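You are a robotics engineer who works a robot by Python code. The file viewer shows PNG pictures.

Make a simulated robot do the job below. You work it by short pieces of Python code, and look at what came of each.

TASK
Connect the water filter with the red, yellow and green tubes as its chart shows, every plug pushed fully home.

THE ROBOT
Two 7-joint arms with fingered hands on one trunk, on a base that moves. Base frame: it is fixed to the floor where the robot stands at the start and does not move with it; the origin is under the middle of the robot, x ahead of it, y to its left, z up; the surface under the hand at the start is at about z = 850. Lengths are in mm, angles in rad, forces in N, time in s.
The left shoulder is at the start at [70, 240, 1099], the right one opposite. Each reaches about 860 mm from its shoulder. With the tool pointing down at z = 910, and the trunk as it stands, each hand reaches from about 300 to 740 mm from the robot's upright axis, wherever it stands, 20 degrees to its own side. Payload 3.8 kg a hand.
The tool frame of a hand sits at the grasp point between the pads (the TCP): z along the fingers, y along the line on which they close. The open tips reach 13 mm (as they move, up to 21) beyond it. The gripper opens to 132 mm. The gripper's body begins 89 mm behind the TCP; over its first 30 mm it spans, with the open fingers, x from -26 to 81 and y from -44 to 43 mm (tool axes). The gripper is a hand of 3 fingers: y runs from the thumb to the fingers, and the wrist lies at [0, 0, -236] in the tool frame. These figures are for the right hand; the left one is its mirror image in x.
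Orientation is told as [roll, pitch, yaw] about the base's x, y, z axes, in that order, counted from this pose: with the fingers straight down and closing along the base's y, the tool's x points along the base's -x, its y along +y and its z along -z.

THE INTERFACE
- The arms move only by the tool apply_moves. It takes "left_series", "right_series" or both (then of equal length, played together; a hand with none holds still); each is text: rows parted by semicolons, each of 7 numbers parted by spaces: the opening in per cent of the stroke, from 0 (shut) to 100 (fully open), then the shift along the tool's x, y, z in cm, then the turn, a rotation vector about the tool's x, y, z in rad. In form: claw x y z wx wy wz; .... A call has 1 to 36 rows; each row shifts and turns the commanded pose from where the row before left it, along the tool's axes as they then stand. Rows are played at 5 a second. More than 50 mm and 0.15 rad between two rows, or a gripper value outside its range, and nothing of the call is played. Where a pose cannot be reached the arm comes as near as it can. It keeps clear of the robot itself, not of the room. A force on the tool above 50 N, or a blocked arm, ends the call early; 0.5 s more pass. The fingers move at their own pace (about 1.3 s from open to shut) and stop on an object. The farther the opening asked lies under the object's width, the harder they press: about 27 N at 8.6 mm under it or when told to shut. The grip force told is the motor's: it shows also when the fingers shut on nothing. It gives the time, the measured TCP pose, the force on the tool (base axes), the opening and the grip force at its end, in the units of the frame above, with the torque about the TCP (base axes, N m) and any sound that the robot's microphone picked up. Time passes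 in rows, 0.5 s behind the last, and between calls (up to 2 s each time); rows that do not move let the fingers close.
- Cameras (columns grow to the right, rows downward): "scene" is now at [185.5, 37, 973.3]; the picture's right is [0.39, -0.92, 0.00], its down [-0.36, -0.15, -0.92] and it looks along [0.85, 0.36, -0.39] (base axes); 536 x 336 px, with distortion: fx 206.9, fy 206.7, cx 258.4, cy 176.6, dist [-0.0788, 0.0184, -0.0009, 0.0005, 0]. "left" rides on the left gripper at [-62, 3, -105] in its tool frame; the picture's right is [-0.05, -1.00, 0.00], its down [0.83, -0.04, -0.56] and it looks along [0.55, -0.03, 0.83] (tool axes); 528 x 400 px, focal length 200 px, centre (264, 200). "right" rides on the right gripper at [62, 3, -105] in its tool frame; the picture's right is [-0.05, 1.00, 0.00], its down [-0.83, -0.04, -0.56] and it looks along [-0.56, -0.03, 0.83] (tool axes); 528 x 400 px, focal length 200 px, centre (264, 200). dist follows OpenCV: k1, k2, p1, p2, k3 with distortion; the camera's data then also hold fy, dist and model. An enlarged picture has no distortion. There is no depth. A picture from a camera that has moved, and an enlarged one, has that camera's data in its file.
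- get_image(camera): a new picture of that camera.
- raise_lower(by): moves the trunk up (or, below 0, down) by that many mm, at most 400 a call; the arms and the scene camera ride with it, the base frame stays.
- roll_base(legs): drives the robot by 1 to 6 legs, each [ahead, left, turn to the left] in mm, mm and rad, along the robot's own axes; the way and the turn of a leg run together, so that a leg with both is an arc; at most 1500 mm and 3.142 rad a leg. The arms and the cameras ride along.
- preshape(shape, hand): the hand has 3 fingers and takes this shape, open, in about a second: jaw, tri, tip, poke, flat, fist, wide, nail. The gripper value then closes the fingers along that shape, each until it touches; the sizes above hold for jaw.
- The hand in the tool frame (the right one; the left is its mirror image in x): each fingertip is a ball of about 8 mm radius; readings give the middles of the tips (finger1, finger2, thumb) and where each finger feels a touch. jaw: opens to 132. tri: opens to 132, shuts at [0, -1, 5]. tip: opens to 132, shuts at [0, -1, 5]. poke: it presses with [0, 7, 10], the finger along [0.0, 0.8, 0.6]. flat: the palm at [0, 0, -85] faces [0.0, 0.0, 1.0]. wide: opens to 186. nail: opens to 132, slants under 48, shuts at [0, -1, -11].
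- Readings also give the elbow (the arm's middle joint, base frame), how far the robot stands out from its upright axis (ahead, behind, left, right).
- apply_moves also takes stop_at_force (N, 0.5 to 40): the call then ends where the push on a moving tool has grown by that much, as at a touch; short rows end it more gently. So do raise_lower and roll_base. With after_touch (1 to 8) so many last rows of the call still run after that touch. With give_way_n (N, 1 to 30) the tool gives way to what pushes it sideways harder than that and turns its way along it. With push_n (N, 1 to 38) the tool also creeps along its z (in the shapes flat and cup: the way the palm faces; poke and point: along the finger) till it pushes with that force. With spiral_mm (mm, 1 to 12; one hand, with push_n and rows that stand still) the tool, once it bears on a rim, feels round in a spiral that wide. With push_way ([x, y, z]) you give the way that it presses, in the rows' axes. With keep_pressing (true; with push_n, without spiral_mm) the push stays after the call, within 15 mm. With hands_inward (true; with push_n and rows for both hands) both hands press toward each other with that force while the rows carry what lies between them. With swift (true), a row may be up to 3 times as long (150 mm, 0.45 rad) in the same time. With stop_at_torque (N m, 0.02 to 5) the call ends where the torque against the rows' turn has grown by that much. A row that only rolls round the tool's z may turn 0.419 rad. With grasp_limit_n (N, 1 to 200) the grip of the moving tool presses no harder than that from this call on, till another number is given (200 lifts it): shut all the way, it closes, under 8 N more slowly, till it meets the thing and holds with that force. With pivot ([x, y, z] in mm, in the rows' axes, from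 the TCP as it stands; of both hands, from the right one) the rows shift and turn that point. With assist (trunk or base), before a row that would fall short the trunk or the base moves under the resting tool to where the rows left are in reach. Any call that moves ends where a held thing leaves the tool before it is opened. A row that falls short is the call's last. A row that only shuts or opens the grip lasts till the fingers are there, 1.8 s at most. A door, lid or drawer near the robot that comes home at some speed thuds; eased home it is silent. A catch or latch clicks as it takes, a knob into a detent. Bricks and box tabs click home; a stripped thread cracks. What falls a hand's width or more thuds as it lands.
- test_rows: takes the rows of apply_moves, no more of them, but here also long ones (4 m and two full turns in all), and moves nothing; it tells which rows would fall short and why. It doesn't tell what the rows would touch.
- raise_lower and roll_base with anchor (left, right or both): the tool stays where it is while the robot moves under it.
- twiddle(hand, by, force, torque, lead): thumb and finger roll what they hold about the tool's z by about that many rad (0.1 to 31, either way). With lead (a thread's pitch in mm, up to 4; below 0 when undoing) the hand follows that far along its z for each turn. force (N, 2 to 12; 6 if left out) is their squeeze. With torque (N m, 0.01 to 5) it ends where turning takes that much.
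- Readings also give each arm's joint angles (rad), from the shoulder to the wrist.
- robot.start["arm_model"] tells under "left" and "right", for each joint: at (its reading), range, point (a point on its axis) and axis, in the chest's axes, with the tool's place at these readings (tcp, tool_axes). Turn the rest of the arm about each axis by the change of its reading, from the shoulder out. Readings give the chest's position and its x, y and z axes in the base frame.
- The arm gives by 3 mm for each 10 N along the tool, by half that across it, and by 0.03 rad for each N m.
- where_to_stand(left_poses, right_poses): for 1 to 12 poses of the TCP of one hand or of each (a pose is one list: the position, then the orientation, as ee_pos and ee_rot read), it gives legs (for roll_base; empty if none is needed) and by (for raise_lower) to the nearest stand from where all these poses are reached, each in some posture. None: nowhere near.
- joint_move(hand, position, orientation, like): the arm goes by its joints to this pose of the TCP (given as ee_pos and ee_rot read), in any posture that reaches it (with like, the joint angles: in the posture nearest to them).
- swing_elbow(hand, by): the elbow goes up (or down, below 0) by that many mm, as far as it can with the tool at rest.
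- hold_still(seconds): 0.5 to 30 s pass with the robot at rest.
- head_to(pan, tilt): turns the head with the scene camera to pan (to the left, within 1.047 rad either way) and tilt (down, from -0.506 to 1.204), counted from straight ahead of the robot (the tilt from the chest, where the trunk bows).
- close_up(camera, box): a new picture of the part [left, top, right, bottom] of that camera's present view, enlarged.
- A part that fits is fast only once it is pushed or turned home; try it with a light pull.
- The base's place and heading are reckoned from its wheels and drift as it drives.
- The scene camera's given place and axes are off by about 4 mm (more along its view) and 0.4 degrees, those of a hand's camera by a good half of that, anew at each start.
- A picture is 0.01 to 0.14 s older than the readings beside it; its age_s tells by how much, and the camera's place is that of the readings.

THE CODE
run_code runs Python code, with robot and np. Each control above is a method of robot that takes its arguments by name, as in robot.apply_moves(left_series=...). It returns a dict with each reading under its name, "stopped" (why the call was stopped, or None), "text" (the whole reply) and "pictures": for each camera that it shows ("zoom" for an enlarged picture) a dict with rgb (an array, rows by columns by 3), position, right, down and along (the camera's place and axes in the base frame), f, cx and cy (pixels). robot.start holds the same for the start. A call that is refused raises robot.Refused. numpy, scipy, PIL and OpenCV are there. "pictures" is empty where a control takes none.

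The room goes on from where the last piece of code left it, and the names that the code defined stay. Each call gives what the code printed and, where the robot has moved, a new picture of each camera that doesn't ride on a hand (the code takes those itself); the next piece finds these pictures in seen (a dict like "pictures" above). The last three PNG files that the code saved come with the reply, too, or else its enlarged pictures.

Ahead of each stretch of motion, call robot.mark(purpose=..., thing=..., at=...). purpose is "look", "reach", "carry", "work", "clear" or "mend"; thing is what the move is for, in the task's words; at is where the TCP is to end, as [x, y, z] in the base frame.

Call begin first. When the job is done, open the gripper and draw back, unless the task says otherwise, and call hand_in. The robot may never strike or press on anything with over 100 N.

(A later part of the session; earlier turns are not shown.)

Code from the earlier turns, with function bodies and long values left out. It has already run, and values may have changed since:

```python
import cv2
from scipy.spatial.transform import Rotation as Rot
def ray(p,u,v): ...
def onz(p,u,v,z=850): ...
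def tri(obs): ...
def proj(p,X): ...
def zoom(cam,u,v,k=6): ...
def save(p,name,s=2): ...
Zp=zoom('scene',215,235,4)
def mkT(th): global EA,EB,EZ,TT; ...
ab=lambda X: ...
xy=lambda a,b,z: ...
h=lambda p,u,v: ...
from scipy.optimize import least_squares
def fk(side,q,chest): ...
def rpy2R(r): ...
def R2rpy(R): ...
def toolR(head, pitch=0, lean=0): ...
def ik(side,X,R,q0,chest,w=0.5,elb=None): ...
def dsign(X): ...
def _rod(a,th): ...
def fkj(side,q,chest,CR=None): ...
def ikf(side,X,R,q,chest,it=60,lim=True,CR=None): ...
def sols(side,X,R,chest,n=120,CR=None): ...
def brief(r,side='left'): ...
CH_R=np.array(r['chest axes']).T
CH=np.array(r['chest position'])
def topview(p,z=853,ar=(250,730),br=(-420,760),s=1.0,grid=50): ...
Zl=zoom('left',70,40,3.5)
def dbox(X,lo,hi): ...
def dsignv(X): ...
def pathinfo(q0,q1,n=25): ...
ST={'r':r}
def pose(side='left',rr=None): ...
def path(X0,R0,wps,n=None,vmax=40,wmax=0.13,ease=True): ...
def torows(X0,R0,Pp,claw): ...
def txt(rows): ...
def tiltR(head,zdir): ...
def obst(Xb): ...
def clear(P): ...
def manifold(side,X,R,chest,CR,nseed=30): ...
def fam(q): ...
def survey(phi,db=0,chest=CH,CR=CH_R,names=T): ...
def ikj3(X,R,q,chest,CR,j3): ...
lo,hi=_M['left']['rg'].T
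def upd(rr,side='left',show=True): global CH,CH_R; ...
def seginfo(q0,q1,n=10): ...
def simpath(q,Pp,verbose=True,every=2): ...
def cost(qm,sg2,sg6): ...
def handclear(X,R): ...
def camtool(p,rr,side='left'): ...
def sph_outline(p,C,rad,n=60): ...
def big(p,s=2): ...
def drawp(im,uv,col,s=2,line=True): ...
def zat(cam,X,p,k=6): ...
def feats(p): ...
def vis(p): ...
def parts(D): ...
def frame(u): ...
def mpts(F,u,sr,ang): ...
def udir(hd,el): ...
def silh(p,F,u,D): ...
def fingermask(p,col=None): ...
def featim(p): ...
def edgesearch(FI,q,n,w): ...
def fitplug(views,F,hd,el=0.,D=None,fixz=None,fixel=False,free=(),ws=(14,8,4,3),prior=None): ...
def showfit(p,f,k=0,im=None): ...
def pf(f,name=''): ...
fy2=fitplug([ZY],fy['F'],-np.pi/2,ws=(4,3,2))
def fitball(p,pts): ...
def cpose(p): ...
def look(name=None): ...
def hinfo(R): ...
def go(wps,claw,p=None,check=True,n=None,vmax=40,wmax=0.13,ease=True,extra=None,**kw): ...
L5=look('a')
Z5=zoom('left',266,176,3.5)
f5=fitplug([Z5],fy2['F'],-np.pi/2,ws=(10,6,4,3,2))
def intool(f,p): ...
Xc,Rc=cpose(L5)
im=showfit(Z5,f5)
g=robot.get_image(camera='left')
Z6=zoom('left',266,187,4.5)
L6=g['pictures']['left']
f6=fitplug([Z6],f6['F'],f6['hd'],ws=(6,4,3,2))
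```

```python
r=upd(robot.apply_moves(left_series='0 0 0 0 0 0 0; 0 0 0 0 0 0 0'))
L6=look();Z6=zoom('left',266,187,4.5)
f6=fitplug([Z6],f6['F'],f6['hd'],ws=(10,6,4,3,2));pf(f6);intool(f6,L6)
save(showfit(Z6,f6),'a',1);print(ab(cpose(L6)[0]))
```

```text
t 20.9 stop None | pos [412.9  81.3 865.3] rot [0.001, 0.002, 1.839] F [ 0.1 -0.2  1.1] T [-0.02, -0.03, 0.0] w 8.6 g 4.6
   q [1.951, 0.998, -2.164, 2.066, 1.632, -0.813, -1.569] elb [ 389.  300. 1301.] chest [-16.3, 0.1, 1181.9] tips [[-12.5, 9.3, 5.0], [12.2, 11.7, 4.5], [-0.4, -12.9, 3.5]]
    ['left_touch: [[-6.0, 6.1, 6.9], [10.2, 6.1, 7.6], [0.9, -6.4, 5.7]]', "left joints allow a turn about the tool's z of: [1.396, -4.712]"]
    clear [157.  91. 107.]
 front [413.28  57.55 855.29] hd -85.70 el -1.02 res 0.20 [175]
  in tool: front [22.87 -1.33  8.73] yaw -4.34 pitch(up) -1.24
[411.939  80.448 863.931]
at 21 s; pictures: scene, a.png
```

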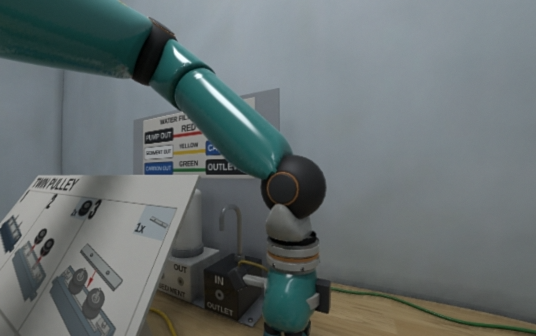

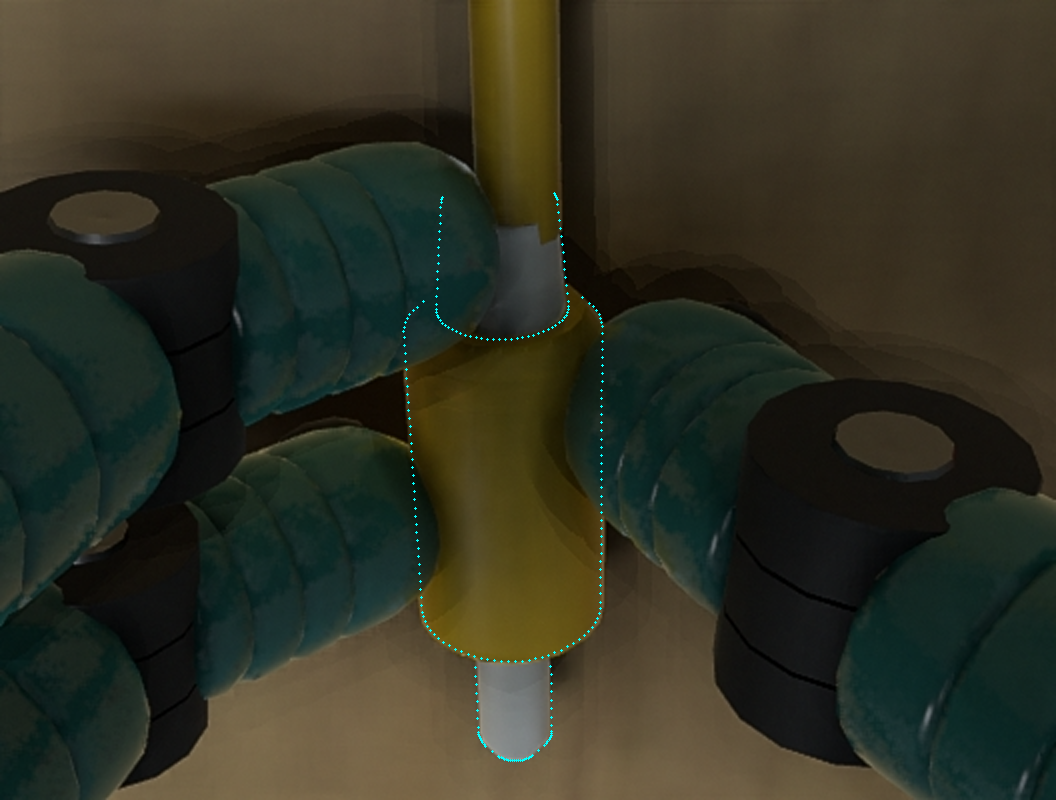

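```python
robot.mark(purpose="carry", thing="yellow tube's plug to SEDIMENT OUT", at=xy(463,352,905).round().tolist())
r=go([(xy(412,80.5,880),toolR(-90)),(xy(415,95,903),toolR(-72))],0,L6,vmax=12,wmax=0.11)
L7=look('b');Z7=zoom('left',266,187,4.5)
def refit(Z,p,Ft,ut,ws=(10,6,4,3,2)):
    Xc,Rc=cpose(p);u=ab(Rc@ut);f=fitplug([Z],Xc+Rc@Ft,np.arctan2(u[1],u[0]),np.arcsin(u[2]),ws=ws);pf(f);F,u=intool(f,p);return f,F,u
Ft,ut=intool(f6,L6)
f7,Ft,ut=refit(Z7,L7,Ft,ut);save(showfit(Z7,f7),'a',1)
save(zoom('right',285,240,3)['rgb'][::-1,::-1],'c')
```

```text
t 22.6 stop None | pos [415.9  93.6 906.2] rot [-0.001, -0.001, 2.158] F [ 0.1  0.3 -0.3] T [-0.01, 0.02, -0.02] w 6.9 g 4.7
   q [2.044, 1.089, -2.162, 2.107, 1.726, -0.874, -1.339] elb [ 367.  321. 1330.] chest [-16.0, 0.1, 1181.6] tips [[-12.5, 9.3, 5.0], [12.2, 11.7, 4.5], [-0.5, -13.4, 4.3]]
    ['left_touch: [[-5.9, 6.2, 6.4], [10.8, 5.5, 7.3], [-0.7, -7.5, 6.7]]', "left joints allow a turn about the tool's z of: [1.571, -4.538]"]
    clear [175. 103. 104.]
  in tool: front [22.87 -1.33  8.73] yaw -4.34 pitch(up) -1.24
 front [423.3   71.08 894.6 ] hd -67.65 el -1.79 res 0.21 [172]
  in tool: front [23.26 -1.3  10.04] yaw -4.08 pitch(up) -1.68
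at 23 s; pictures: scene, b.png, a.png, c.png
```

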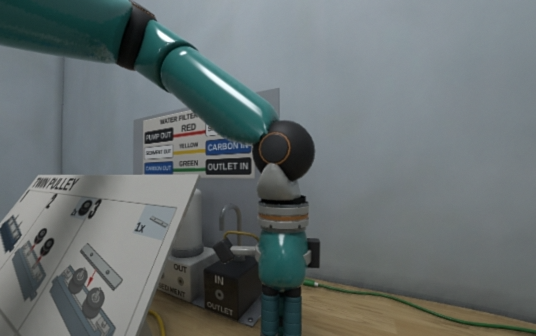

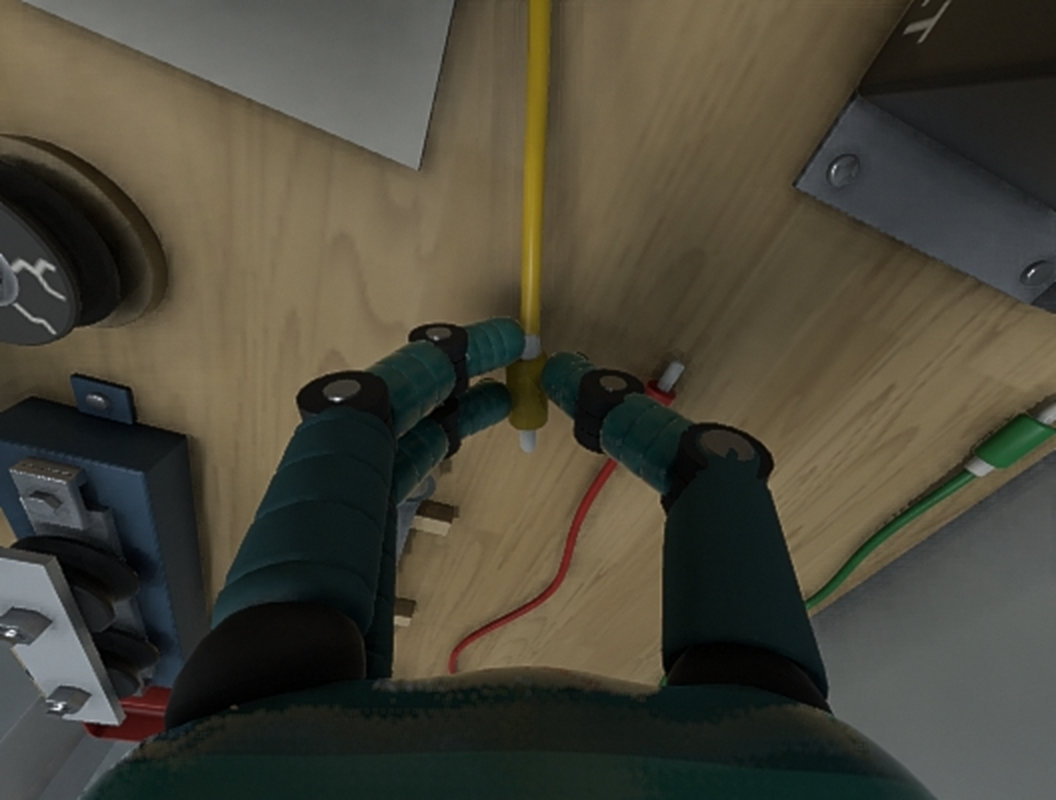

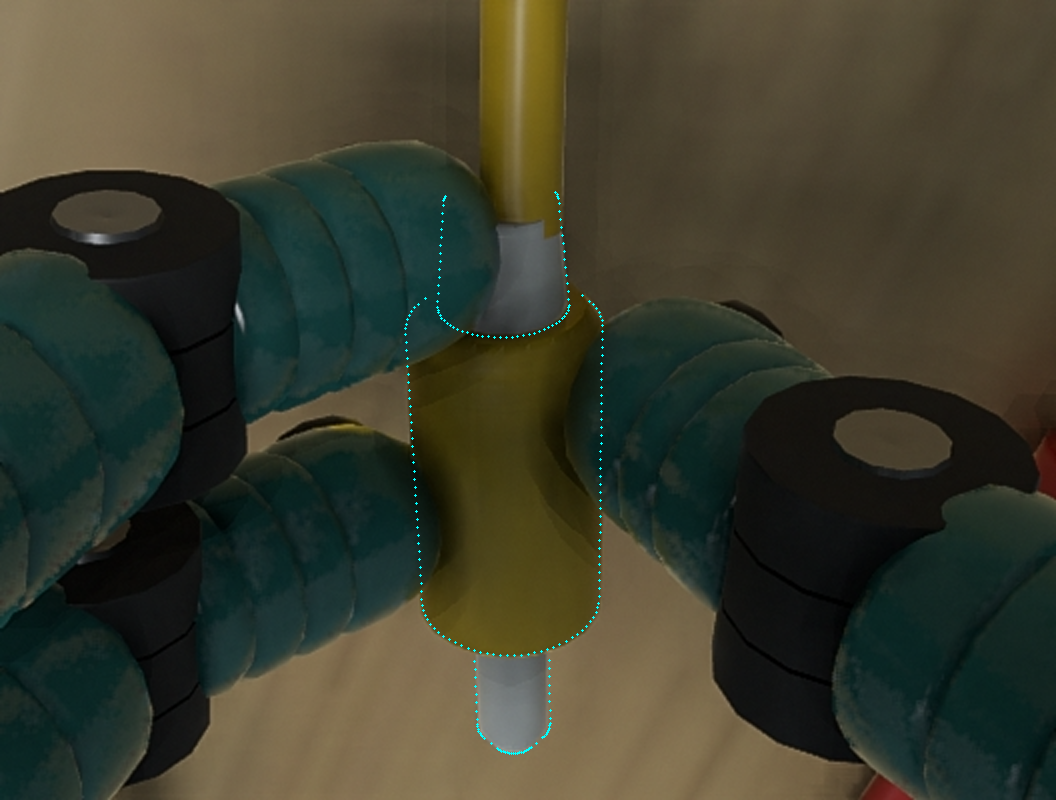

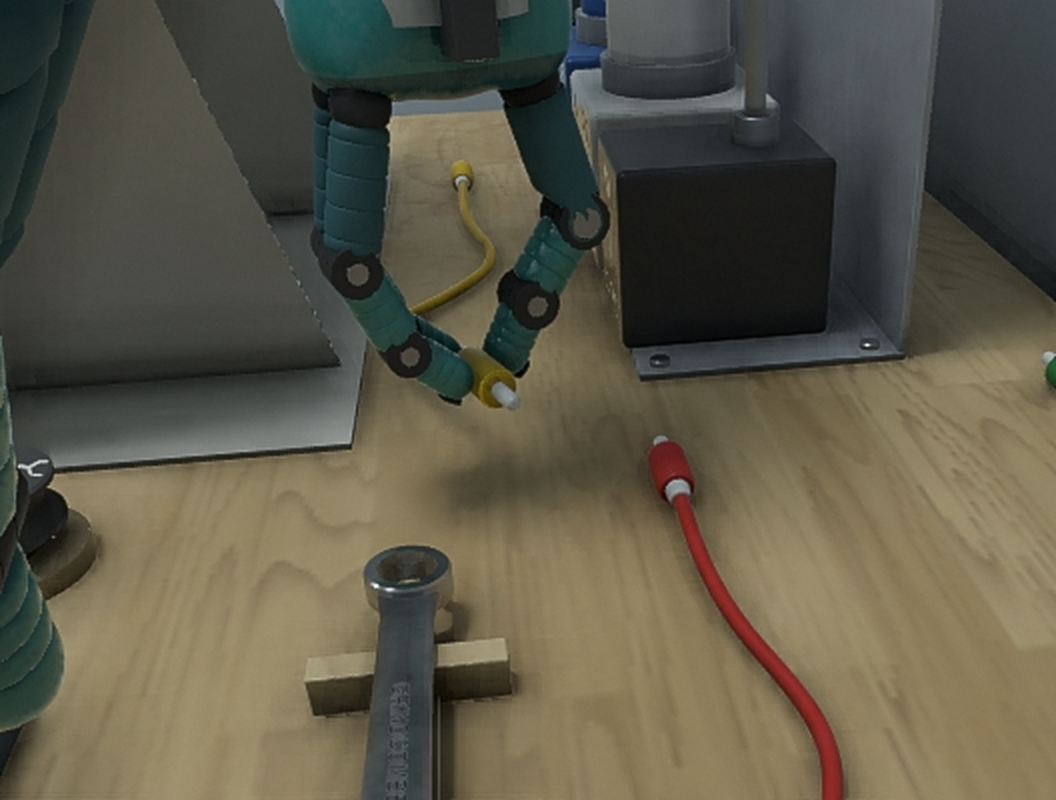

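```python
def simj3(Pp,q=None,j3=None,show=True):
    q=np.array(ST['r']['left_joint angles']) if q is None else q;j3=q[2] if j3 is None else j3;mc=np.array([999.]*3);mh=999;mm=9
    for X,R in Pp:
        q,e,P=ikj3(X,R,q,CH,CH_R,j3);mc=np.minimum(mc,clear(P));mh=min(mh,handclear(X,R));mm=min(mm,np.minimum(q-lo,hi-q).min())
    if show:print('sim: end q',q.round(2),'err',round(e,1),'clear',mc.round(),'hand',round(mh),'margin',round(mm,2))
    return q,mc
def alignR(ut,head=0.,lean=0.):
    # tool orientation that lays the held plug's axis level along heading head
    R0_=toolR(head,0,lean);ax=np.cross(ut,[1,0,0]);an=np.arcsin(np.linalg.norm(ax))
    return R0_@Rot.from_rotvec(ax/np.linalg.norm(ax)*an).as_matrix()
Rin=alignR(ut);print(hinfo(Rin),ab(Rin@ut))
wps=[(xy(420,170,910),toolR(-38)),(xy(422,270,910),toolR(-8)),(xy(432,351,907),Rin)]
Xc,Rc=cpose(L7);Pp=path(Xc,Rc,wps,vmax=26,wmax=0.12);print(len(Pp));q,mc=simj3(Pp)
assert mc.min()>70
r=go(wps,0,L7,vmax=26,wmax=0.12)
L8=look('b');Z8=zoom('left',266,205,3.5)
f8,Ft,ut=refit(Z8,L8,Ft,ut);save(showfit(Z8,f8),'a',1);print(ab(cpose(L8)[0]),hinfo(cpose(L8)[1]))
save(zoom('right',285,262,4)['rgb'][::-1,::-1],'c')
```

```text
head -4.08 pitch 1.68 lean(y up) -0.06 [ 1. -0.  0.]
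14
sim: end q [ 1.88  1.85 -2.16  2.07  1.63 -1.04 -0.89] err 0.0 clear [175.  80.  97.] hand 58 margin 0.33
t 25.8 stop None | pos [434.3 353.9 906.3] rot [0.001, 0.022, -2.95] F [ 0.1  0.2 -0.3] T [-0.01, -0.02, -0.01] w 9.0 g 5.9
   q [1.827, 1.838, -2.126, 2.051, 1.644, -1.033, -0.909] elb [ 215.  504. 1288.] chest [-17.6, 0.3, 1182.4] tips [[-12.5, 9.3, 5.0], [12.2, 11.7, 4.5], [-0.5, -13.4, 4.3]]
    ['left_touch: [[-6.2, 5.6, 6.6], [10.8, 6.4, 6.7], [-0.2, -7.4, 6.7]]', "left joints allow a turn about the tool's z of: [2.094, -3.84]"]
    clear [199.  80. 108.]
 front [456.85 352.4  889.43] hd 0.37 el -5.43 res 0.13 [142]
  in tool: front [24.36 -1.87 14.77] yaw -4.59 pitch(up) -6.73
[432.095 352.351 903.637] head -4.21 pitch 1.30 lean(y up) 0.03
at 28 s; pictures: scene, b.png, a.png, c.png
```

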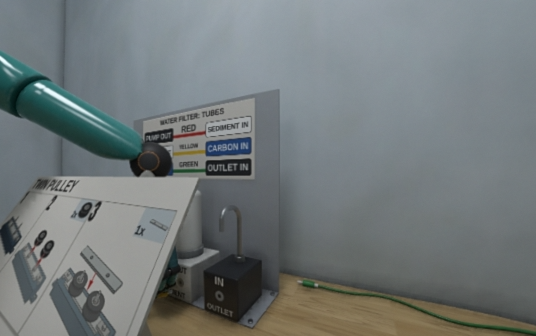

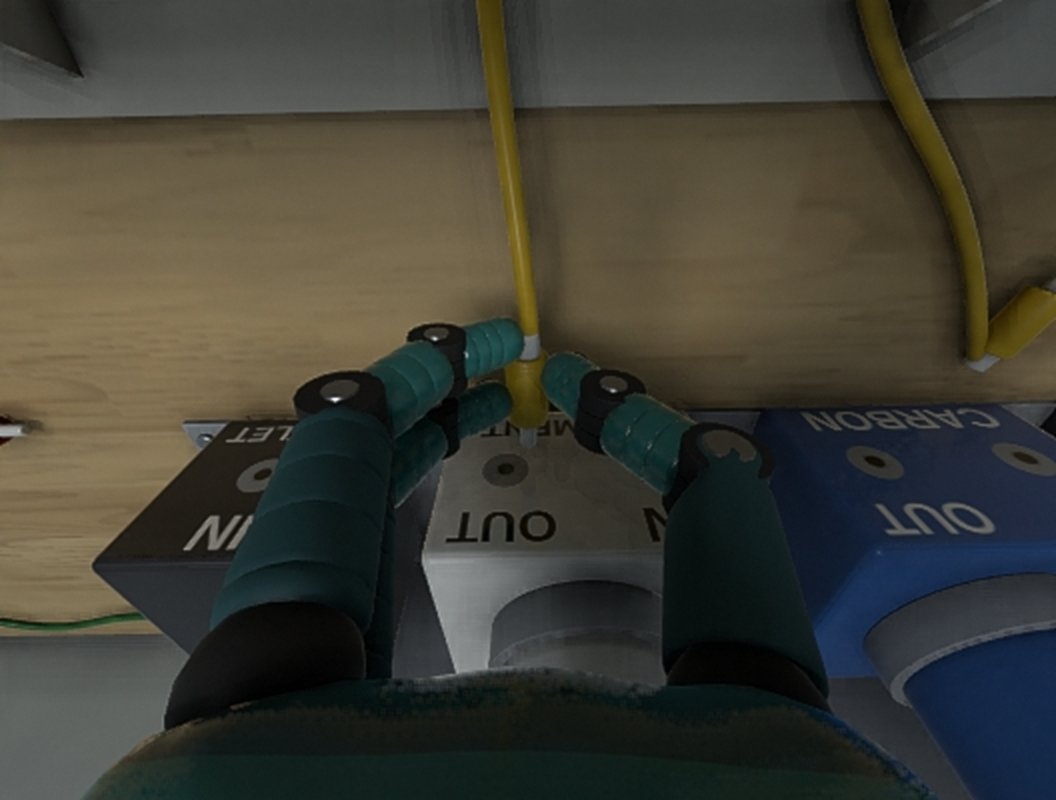

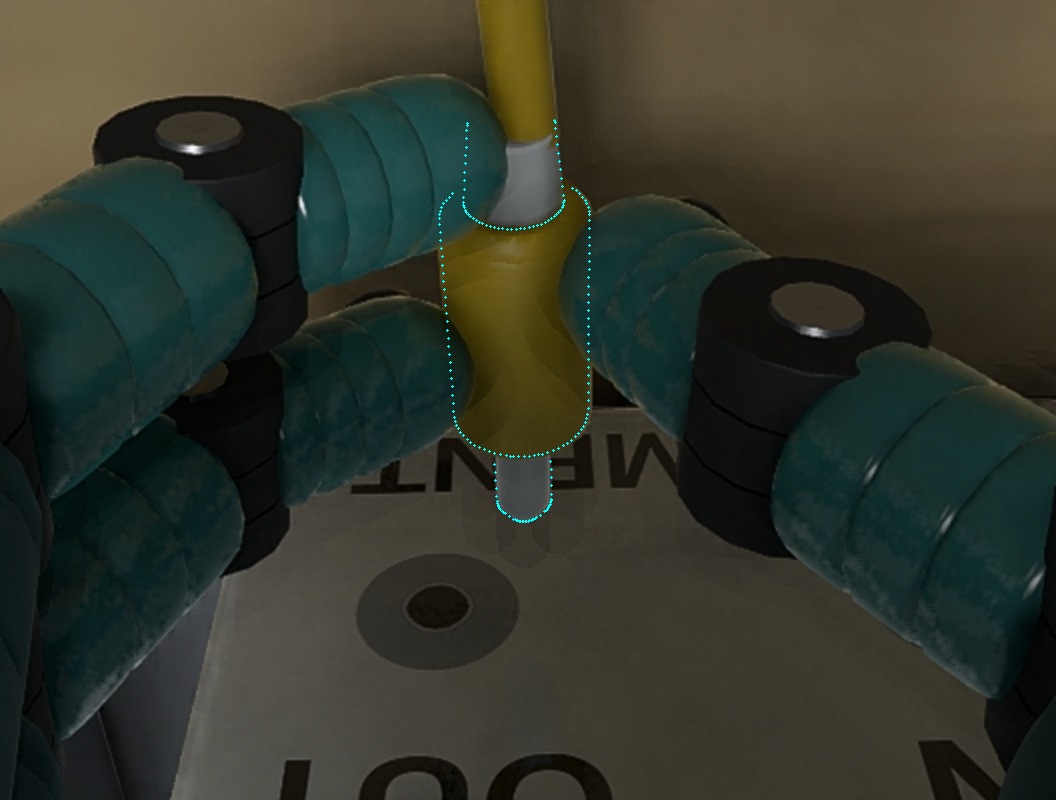

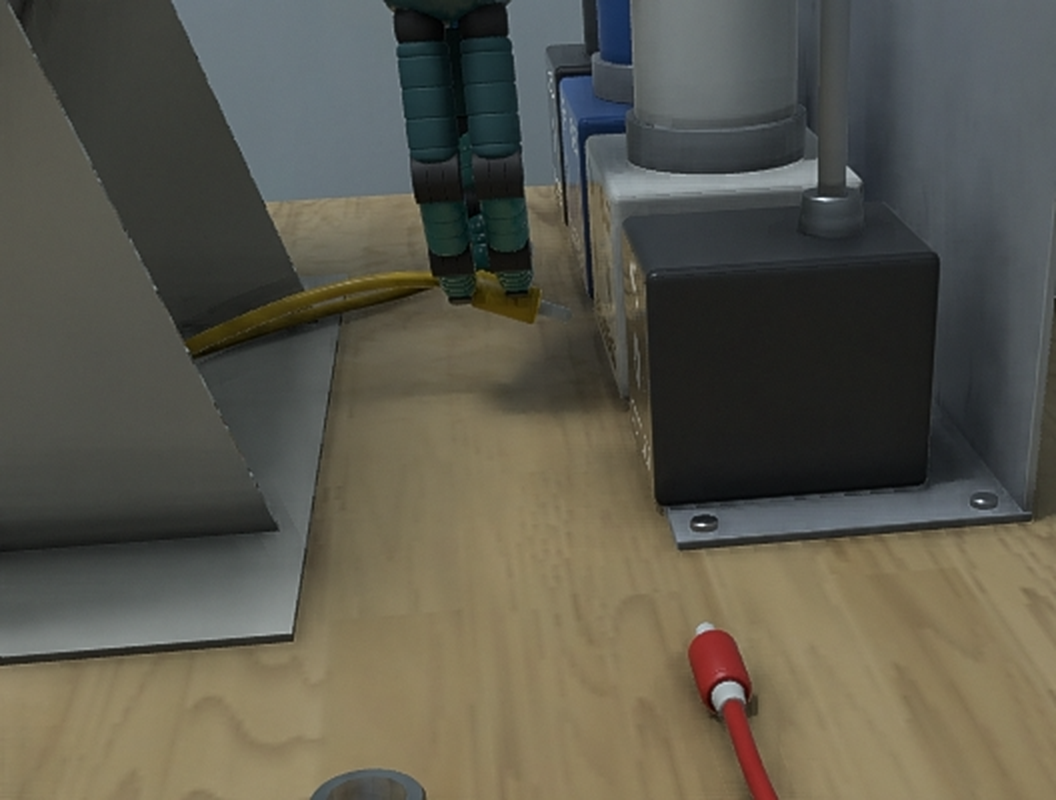

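```python
R8=robot.get_image(camera='right')['pictures']['right']
ZR8=zat('right',f8['F'],R8,6);Z8b=zoom('left',266,195,6)
f8b,_,_=refit(Z8b,L8,Ft,ut)
im=showfit(ZR8,f8b)[::-1,::-1];im=cv2.resize(im[250:550,330:730],None,fx=2.5,fy=2.5,interpolation=cv2.INTER_CUBIC);save(np.clip(im*1.5,0,255).astype(np.uint8),'a',1)
save(np.clip(showfit(Z8b,f8b)*1.4,0,255).astype(np.uint8),'b',1)
Zo=zoom('left',480,180,3);save(Zo,'c')
```

```text
front [456.59 352.33 888.17] hd 0.55 el -12.01 res 0.43 [45]
  in tool: front [24.08 -1.78 16.02] yaw -4.79 pitch(up) -13.30
at 29 s; pictures: a.png, b.png, c.png
```

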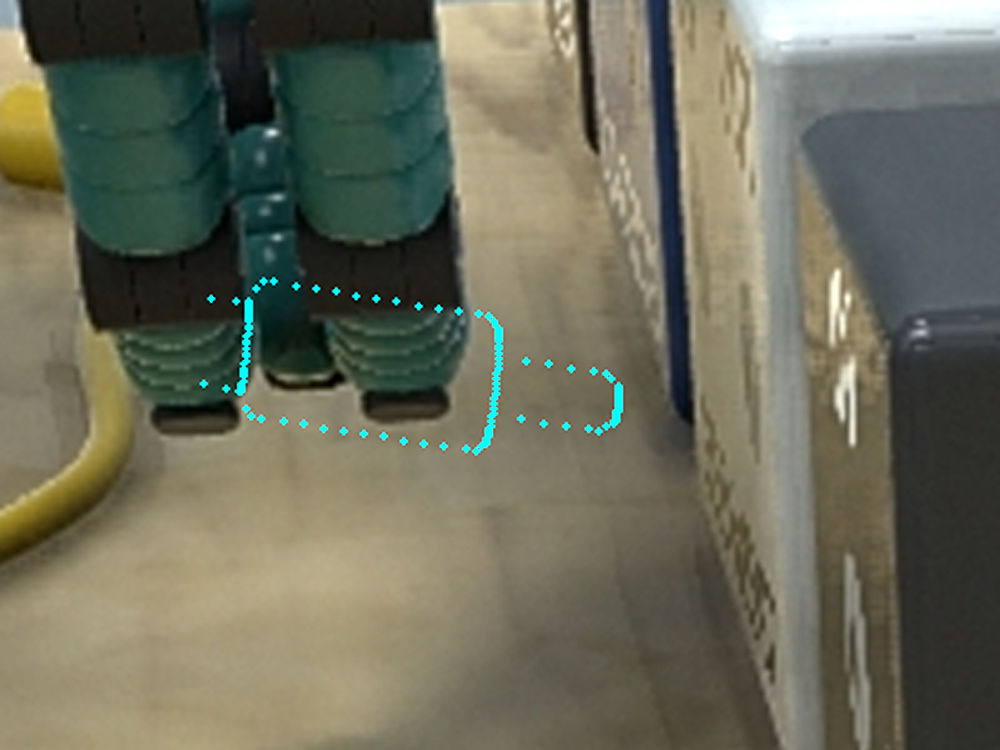

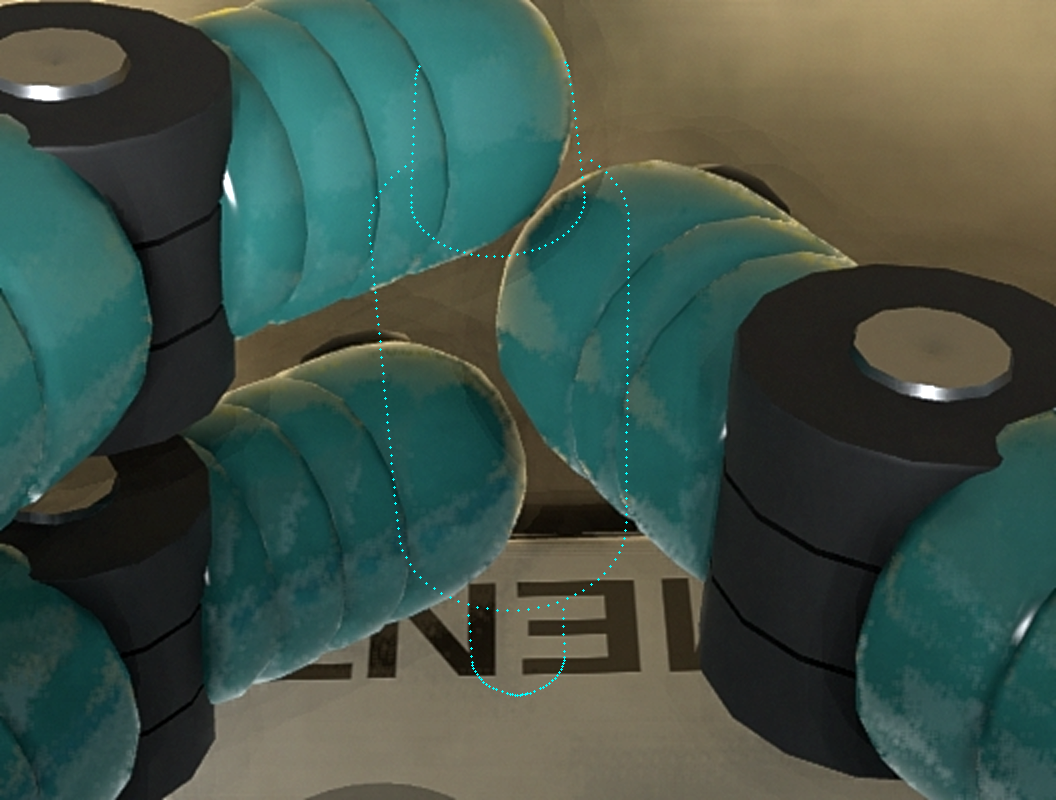

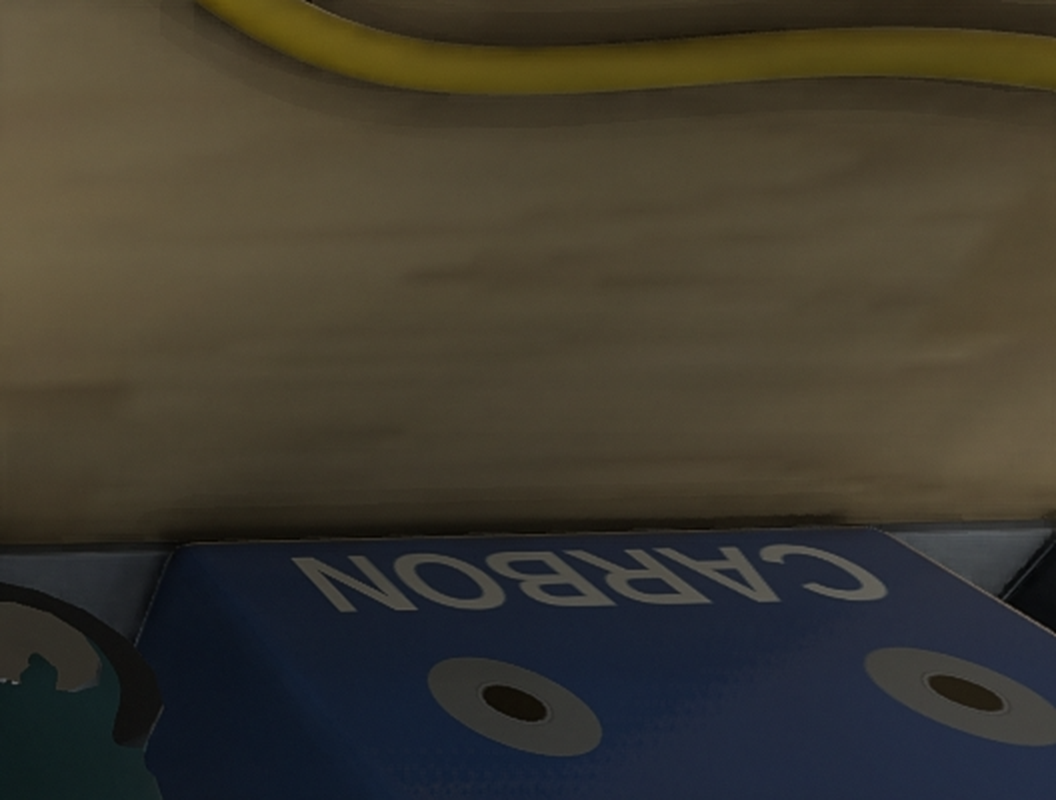

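```python
L9=look('a')
save(zoom('right',290,262,3.2)['rgb'][::-1,::-1],'b')
save(topview(L9,z=853,ar=(230,520),br=(60,760),s=1.5),'c',1)
```

```text
at 29 s; pictures: a.png, b.png, c.png
```

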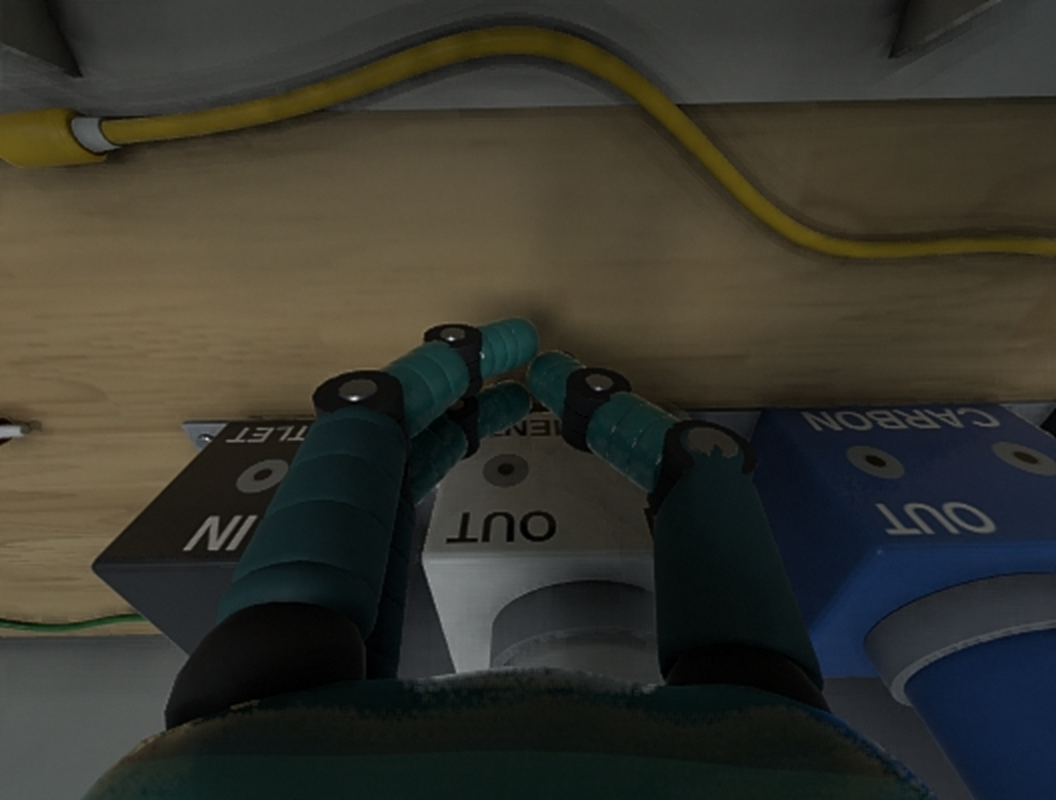

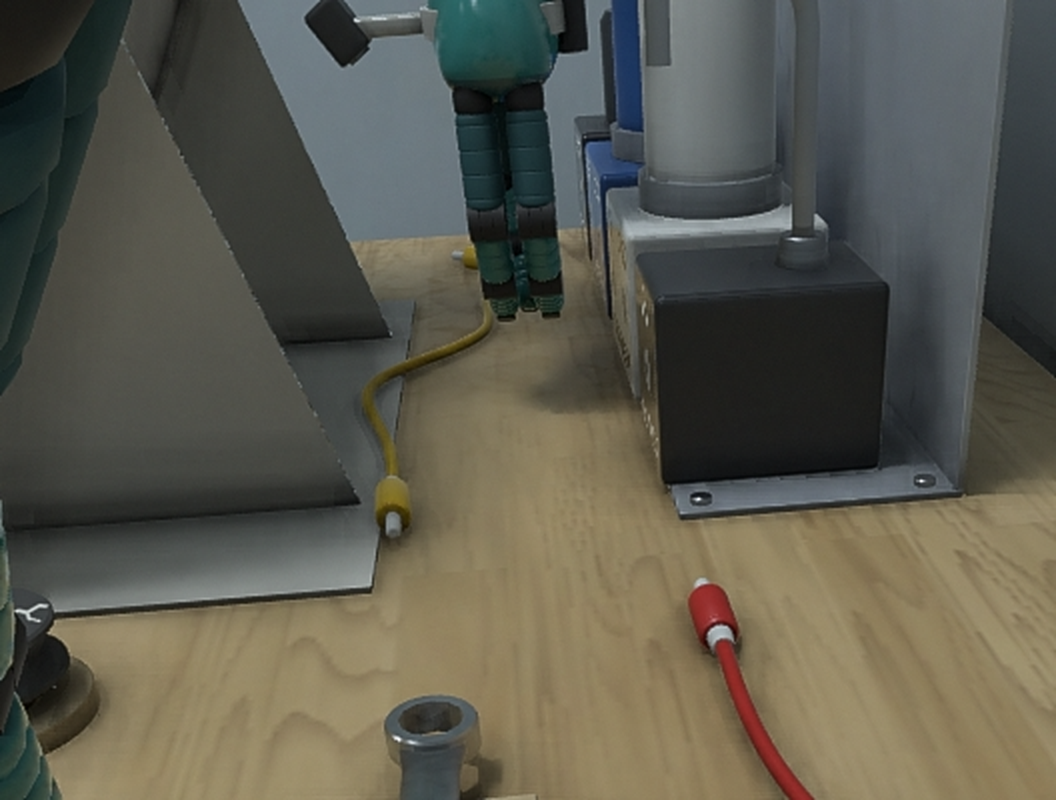

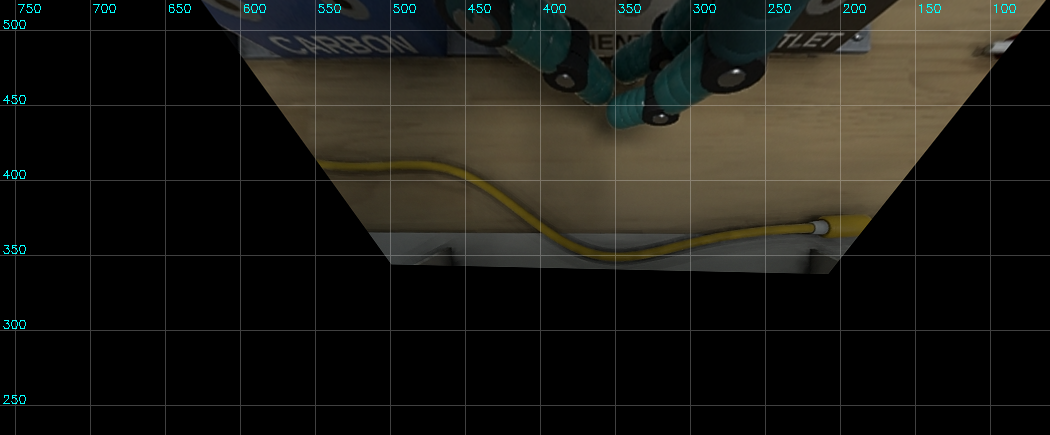

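```python
ZP={'sedout':zoom('left',253,234,6),'carbout':zoom('left',437,231,6),'carbin':zoom('left',500,229,6),'outlet':zoom('left',130,238,6)}
def fitdisc(p,c0,rad0=10.,ws=(20,10,5,3),free_r=False,fixa=None,ang=None,ratio=None):
    # circle in a plane a=const; c0 in table coordinates
    FI=featim(p)*np.array([1,1,5.]);fm=fingermask(p);x=np.r_[c0,rad0];ang=np.linspace(0,2*np.pi,90,endpoint=False) if ang is None else ang
    def pts(x,an):return proj(p,(np.stack([np.full_like(an,x[0]),x[1]+x[3]*np.cos(an),x[2]+x[3]*np.sin(an)],1))@TT)
    for w in ws:
        q=pts(x,ang);t=pts(x,ang+0.01)-q;n=np.stack([t[:,1],-t[:,0]],1);n/=np.linalg.norm(n,axis=1)[:,None]
        H_,W_=fm.shape;ok=(q[:,0]>3)&(q[:,0]<W_-4)&(q[:,1]>3)&(q[:,1]<H_-4);q,n,an=q[ok],n[ok],ang[ok]
        e,g=edgesearch(FI,q,n,w);ei=np.clip(np.round(e).astype(int),0,[W_-1,H_-1]);ok=(g>0.08)&(fm[ei[:,1],ei[:,0]]==0);e,n,an=e[ok],n[ok],an[ok]
        def res(x):
            o=[((pts(x,an)-e)*n).sum(1)]
            if not free_r:o.append(np.full(30,(x[3]-rad0)*30))
            if fixa is not None:o.append(np.full(30,(x[0]-fixa)*5))
            return np.concatenate(o)
        s=least_squares(res,x,loss='cauchy',f_scale=max(0.7,w/5));x=s.x
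    return x,np.median(np.abs(s.fun[:len(e)])),len(e),pts(x,np.linspace(0,2*np.pi,60))
def ona(p,u,v,a=486.):
    o,d=ray(p,u,v);o=ab(o);d=ab(d);return o+d*(a-o[0])/d[0]
init={'sedout':(253,234.7),'carbout':(437.5,231),'carbin':(512,228.5),'outlet':(130.5,238)}
ims=[];DF={}
for k,p in ZP.items():
    c0=ona(L9,*init[k]);x,e,n,uv=fitdisc(p,c0,10.5,ws=(12,6,3,2),free_r=True,fixa=486);DF[k]=x;print(k,c0.round(1),x.round(2),round(e,2),n)
    im=np.clip(p['rgb']*1.5,0,255).astype(np.uint8);drawp(im,uv,(255,0,0),1);ims.append(im)
save(np.vstack([np.hstack(ims[:2]),np.hstack(ims[2:])]),'a',1)
for k,(u,v) in dict(pump=(106,368),carbin=(422,266),carbout=(627,198),sedin=(951,92)).items():
    p,u,v=h(Zl,u,v);print(k,ona(p,u,v).round(1))
    if k in DF:
        uv=proj(ZP[k],xy(*DF[k][:3]));X,e=tri([(p,u,v),(ZP[k],*uv)]);print('   tri',ab(X).round(1),e)
for k,(u,v) in dict(sedin=(264,264),sedout=(408,291),outlet=(705,348)).items():
    p,u,v=h(Zp,u,v);print('scene',k,ona(p,u,v).round(1))
    if k in DF:
        uv=proj(ZP[k],xy(*DF[k][:3]));X,e=tri([(p,u,v),(ZP[k],*uv)]);print('   tri',ab(X).round(1),e)
```

```text
sedout [486.  342.1 888.2] [486.   342.08 888.31   9.55] 0.12 90
carbout [486.  493.4 887. ] [486.   493.51 886.63   9.7 ] 0.24 90
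carbin [486.  555.  885.4] [486.   554.85 885.99   9.77] 0.15 74
outlet [486.  241.1 889.9] [486.   241.58 889.42   9.53] 0.12 79
pump [486.  693.  848.9]
carbin [486.  586.1 850.1]
   tri [478.8 551.4 891. ] [4.711 4.711]
carbout [486.  519.4 852.1]
   tri [477.  488.8 894.8] [4.149 4.149]
sedin [486.  421.  854.1]
scene sedin [486.  422.1 892.3]
scene sedout [486.  360.  892.6]
   tri [472.9 343.9 899.1] [1.734 1.734]
scene outlet [486.  255.  892.7]
   tri [478.3 248.8 896.2] [0.636 0.636]
at 29 s; pictures: a.png
```

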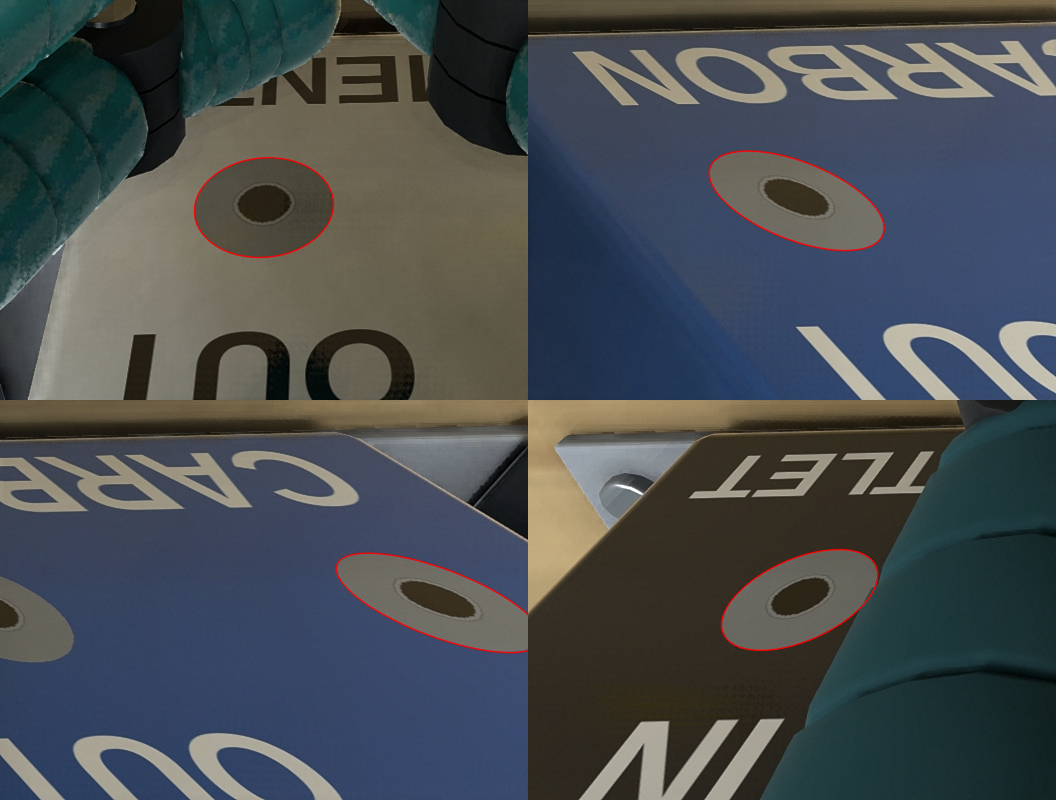

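```python
robot.mark(purpose="mend", thing="left plug of the yellow tube", at=xy(420,620,860).round().tolist())
r=upd(robot.preshape(shape='nail',hand='left'))
L10=look('a')
save(zoom('right',285,255,4)['rgb'][::-1,::-1],'b')
R10=robot.get_image(camera='right')['pictures']['right']
ZB=zat('right',xy(415,620,857),R10,6);save(ZB['rgb'][::-1,::-1],'c')
```

```text
t 30.1 stop None | pos [434.3 353.6 906.2] rot [-0.001, 0.022, -2.95] F [-0.1  0.3 -0.3] T [-0.01, 0.01, -0.02] w 124.5 g 0.2
   q [1.827, 1.836, -2.126, 2.053, 1.642, -1.035, -0.908] elb [ 215.  504. 1288.] chest [-17.5, 0.3, 1182.4] tips [[-11.8, 70.4, 7.4], [12.2, 70.8, 7.8], [-0.1, -71.3, 5.0]]
    clear [199.  80. 108.]
at 30 s; pictures: scene, a.png, b.png, c.png
```

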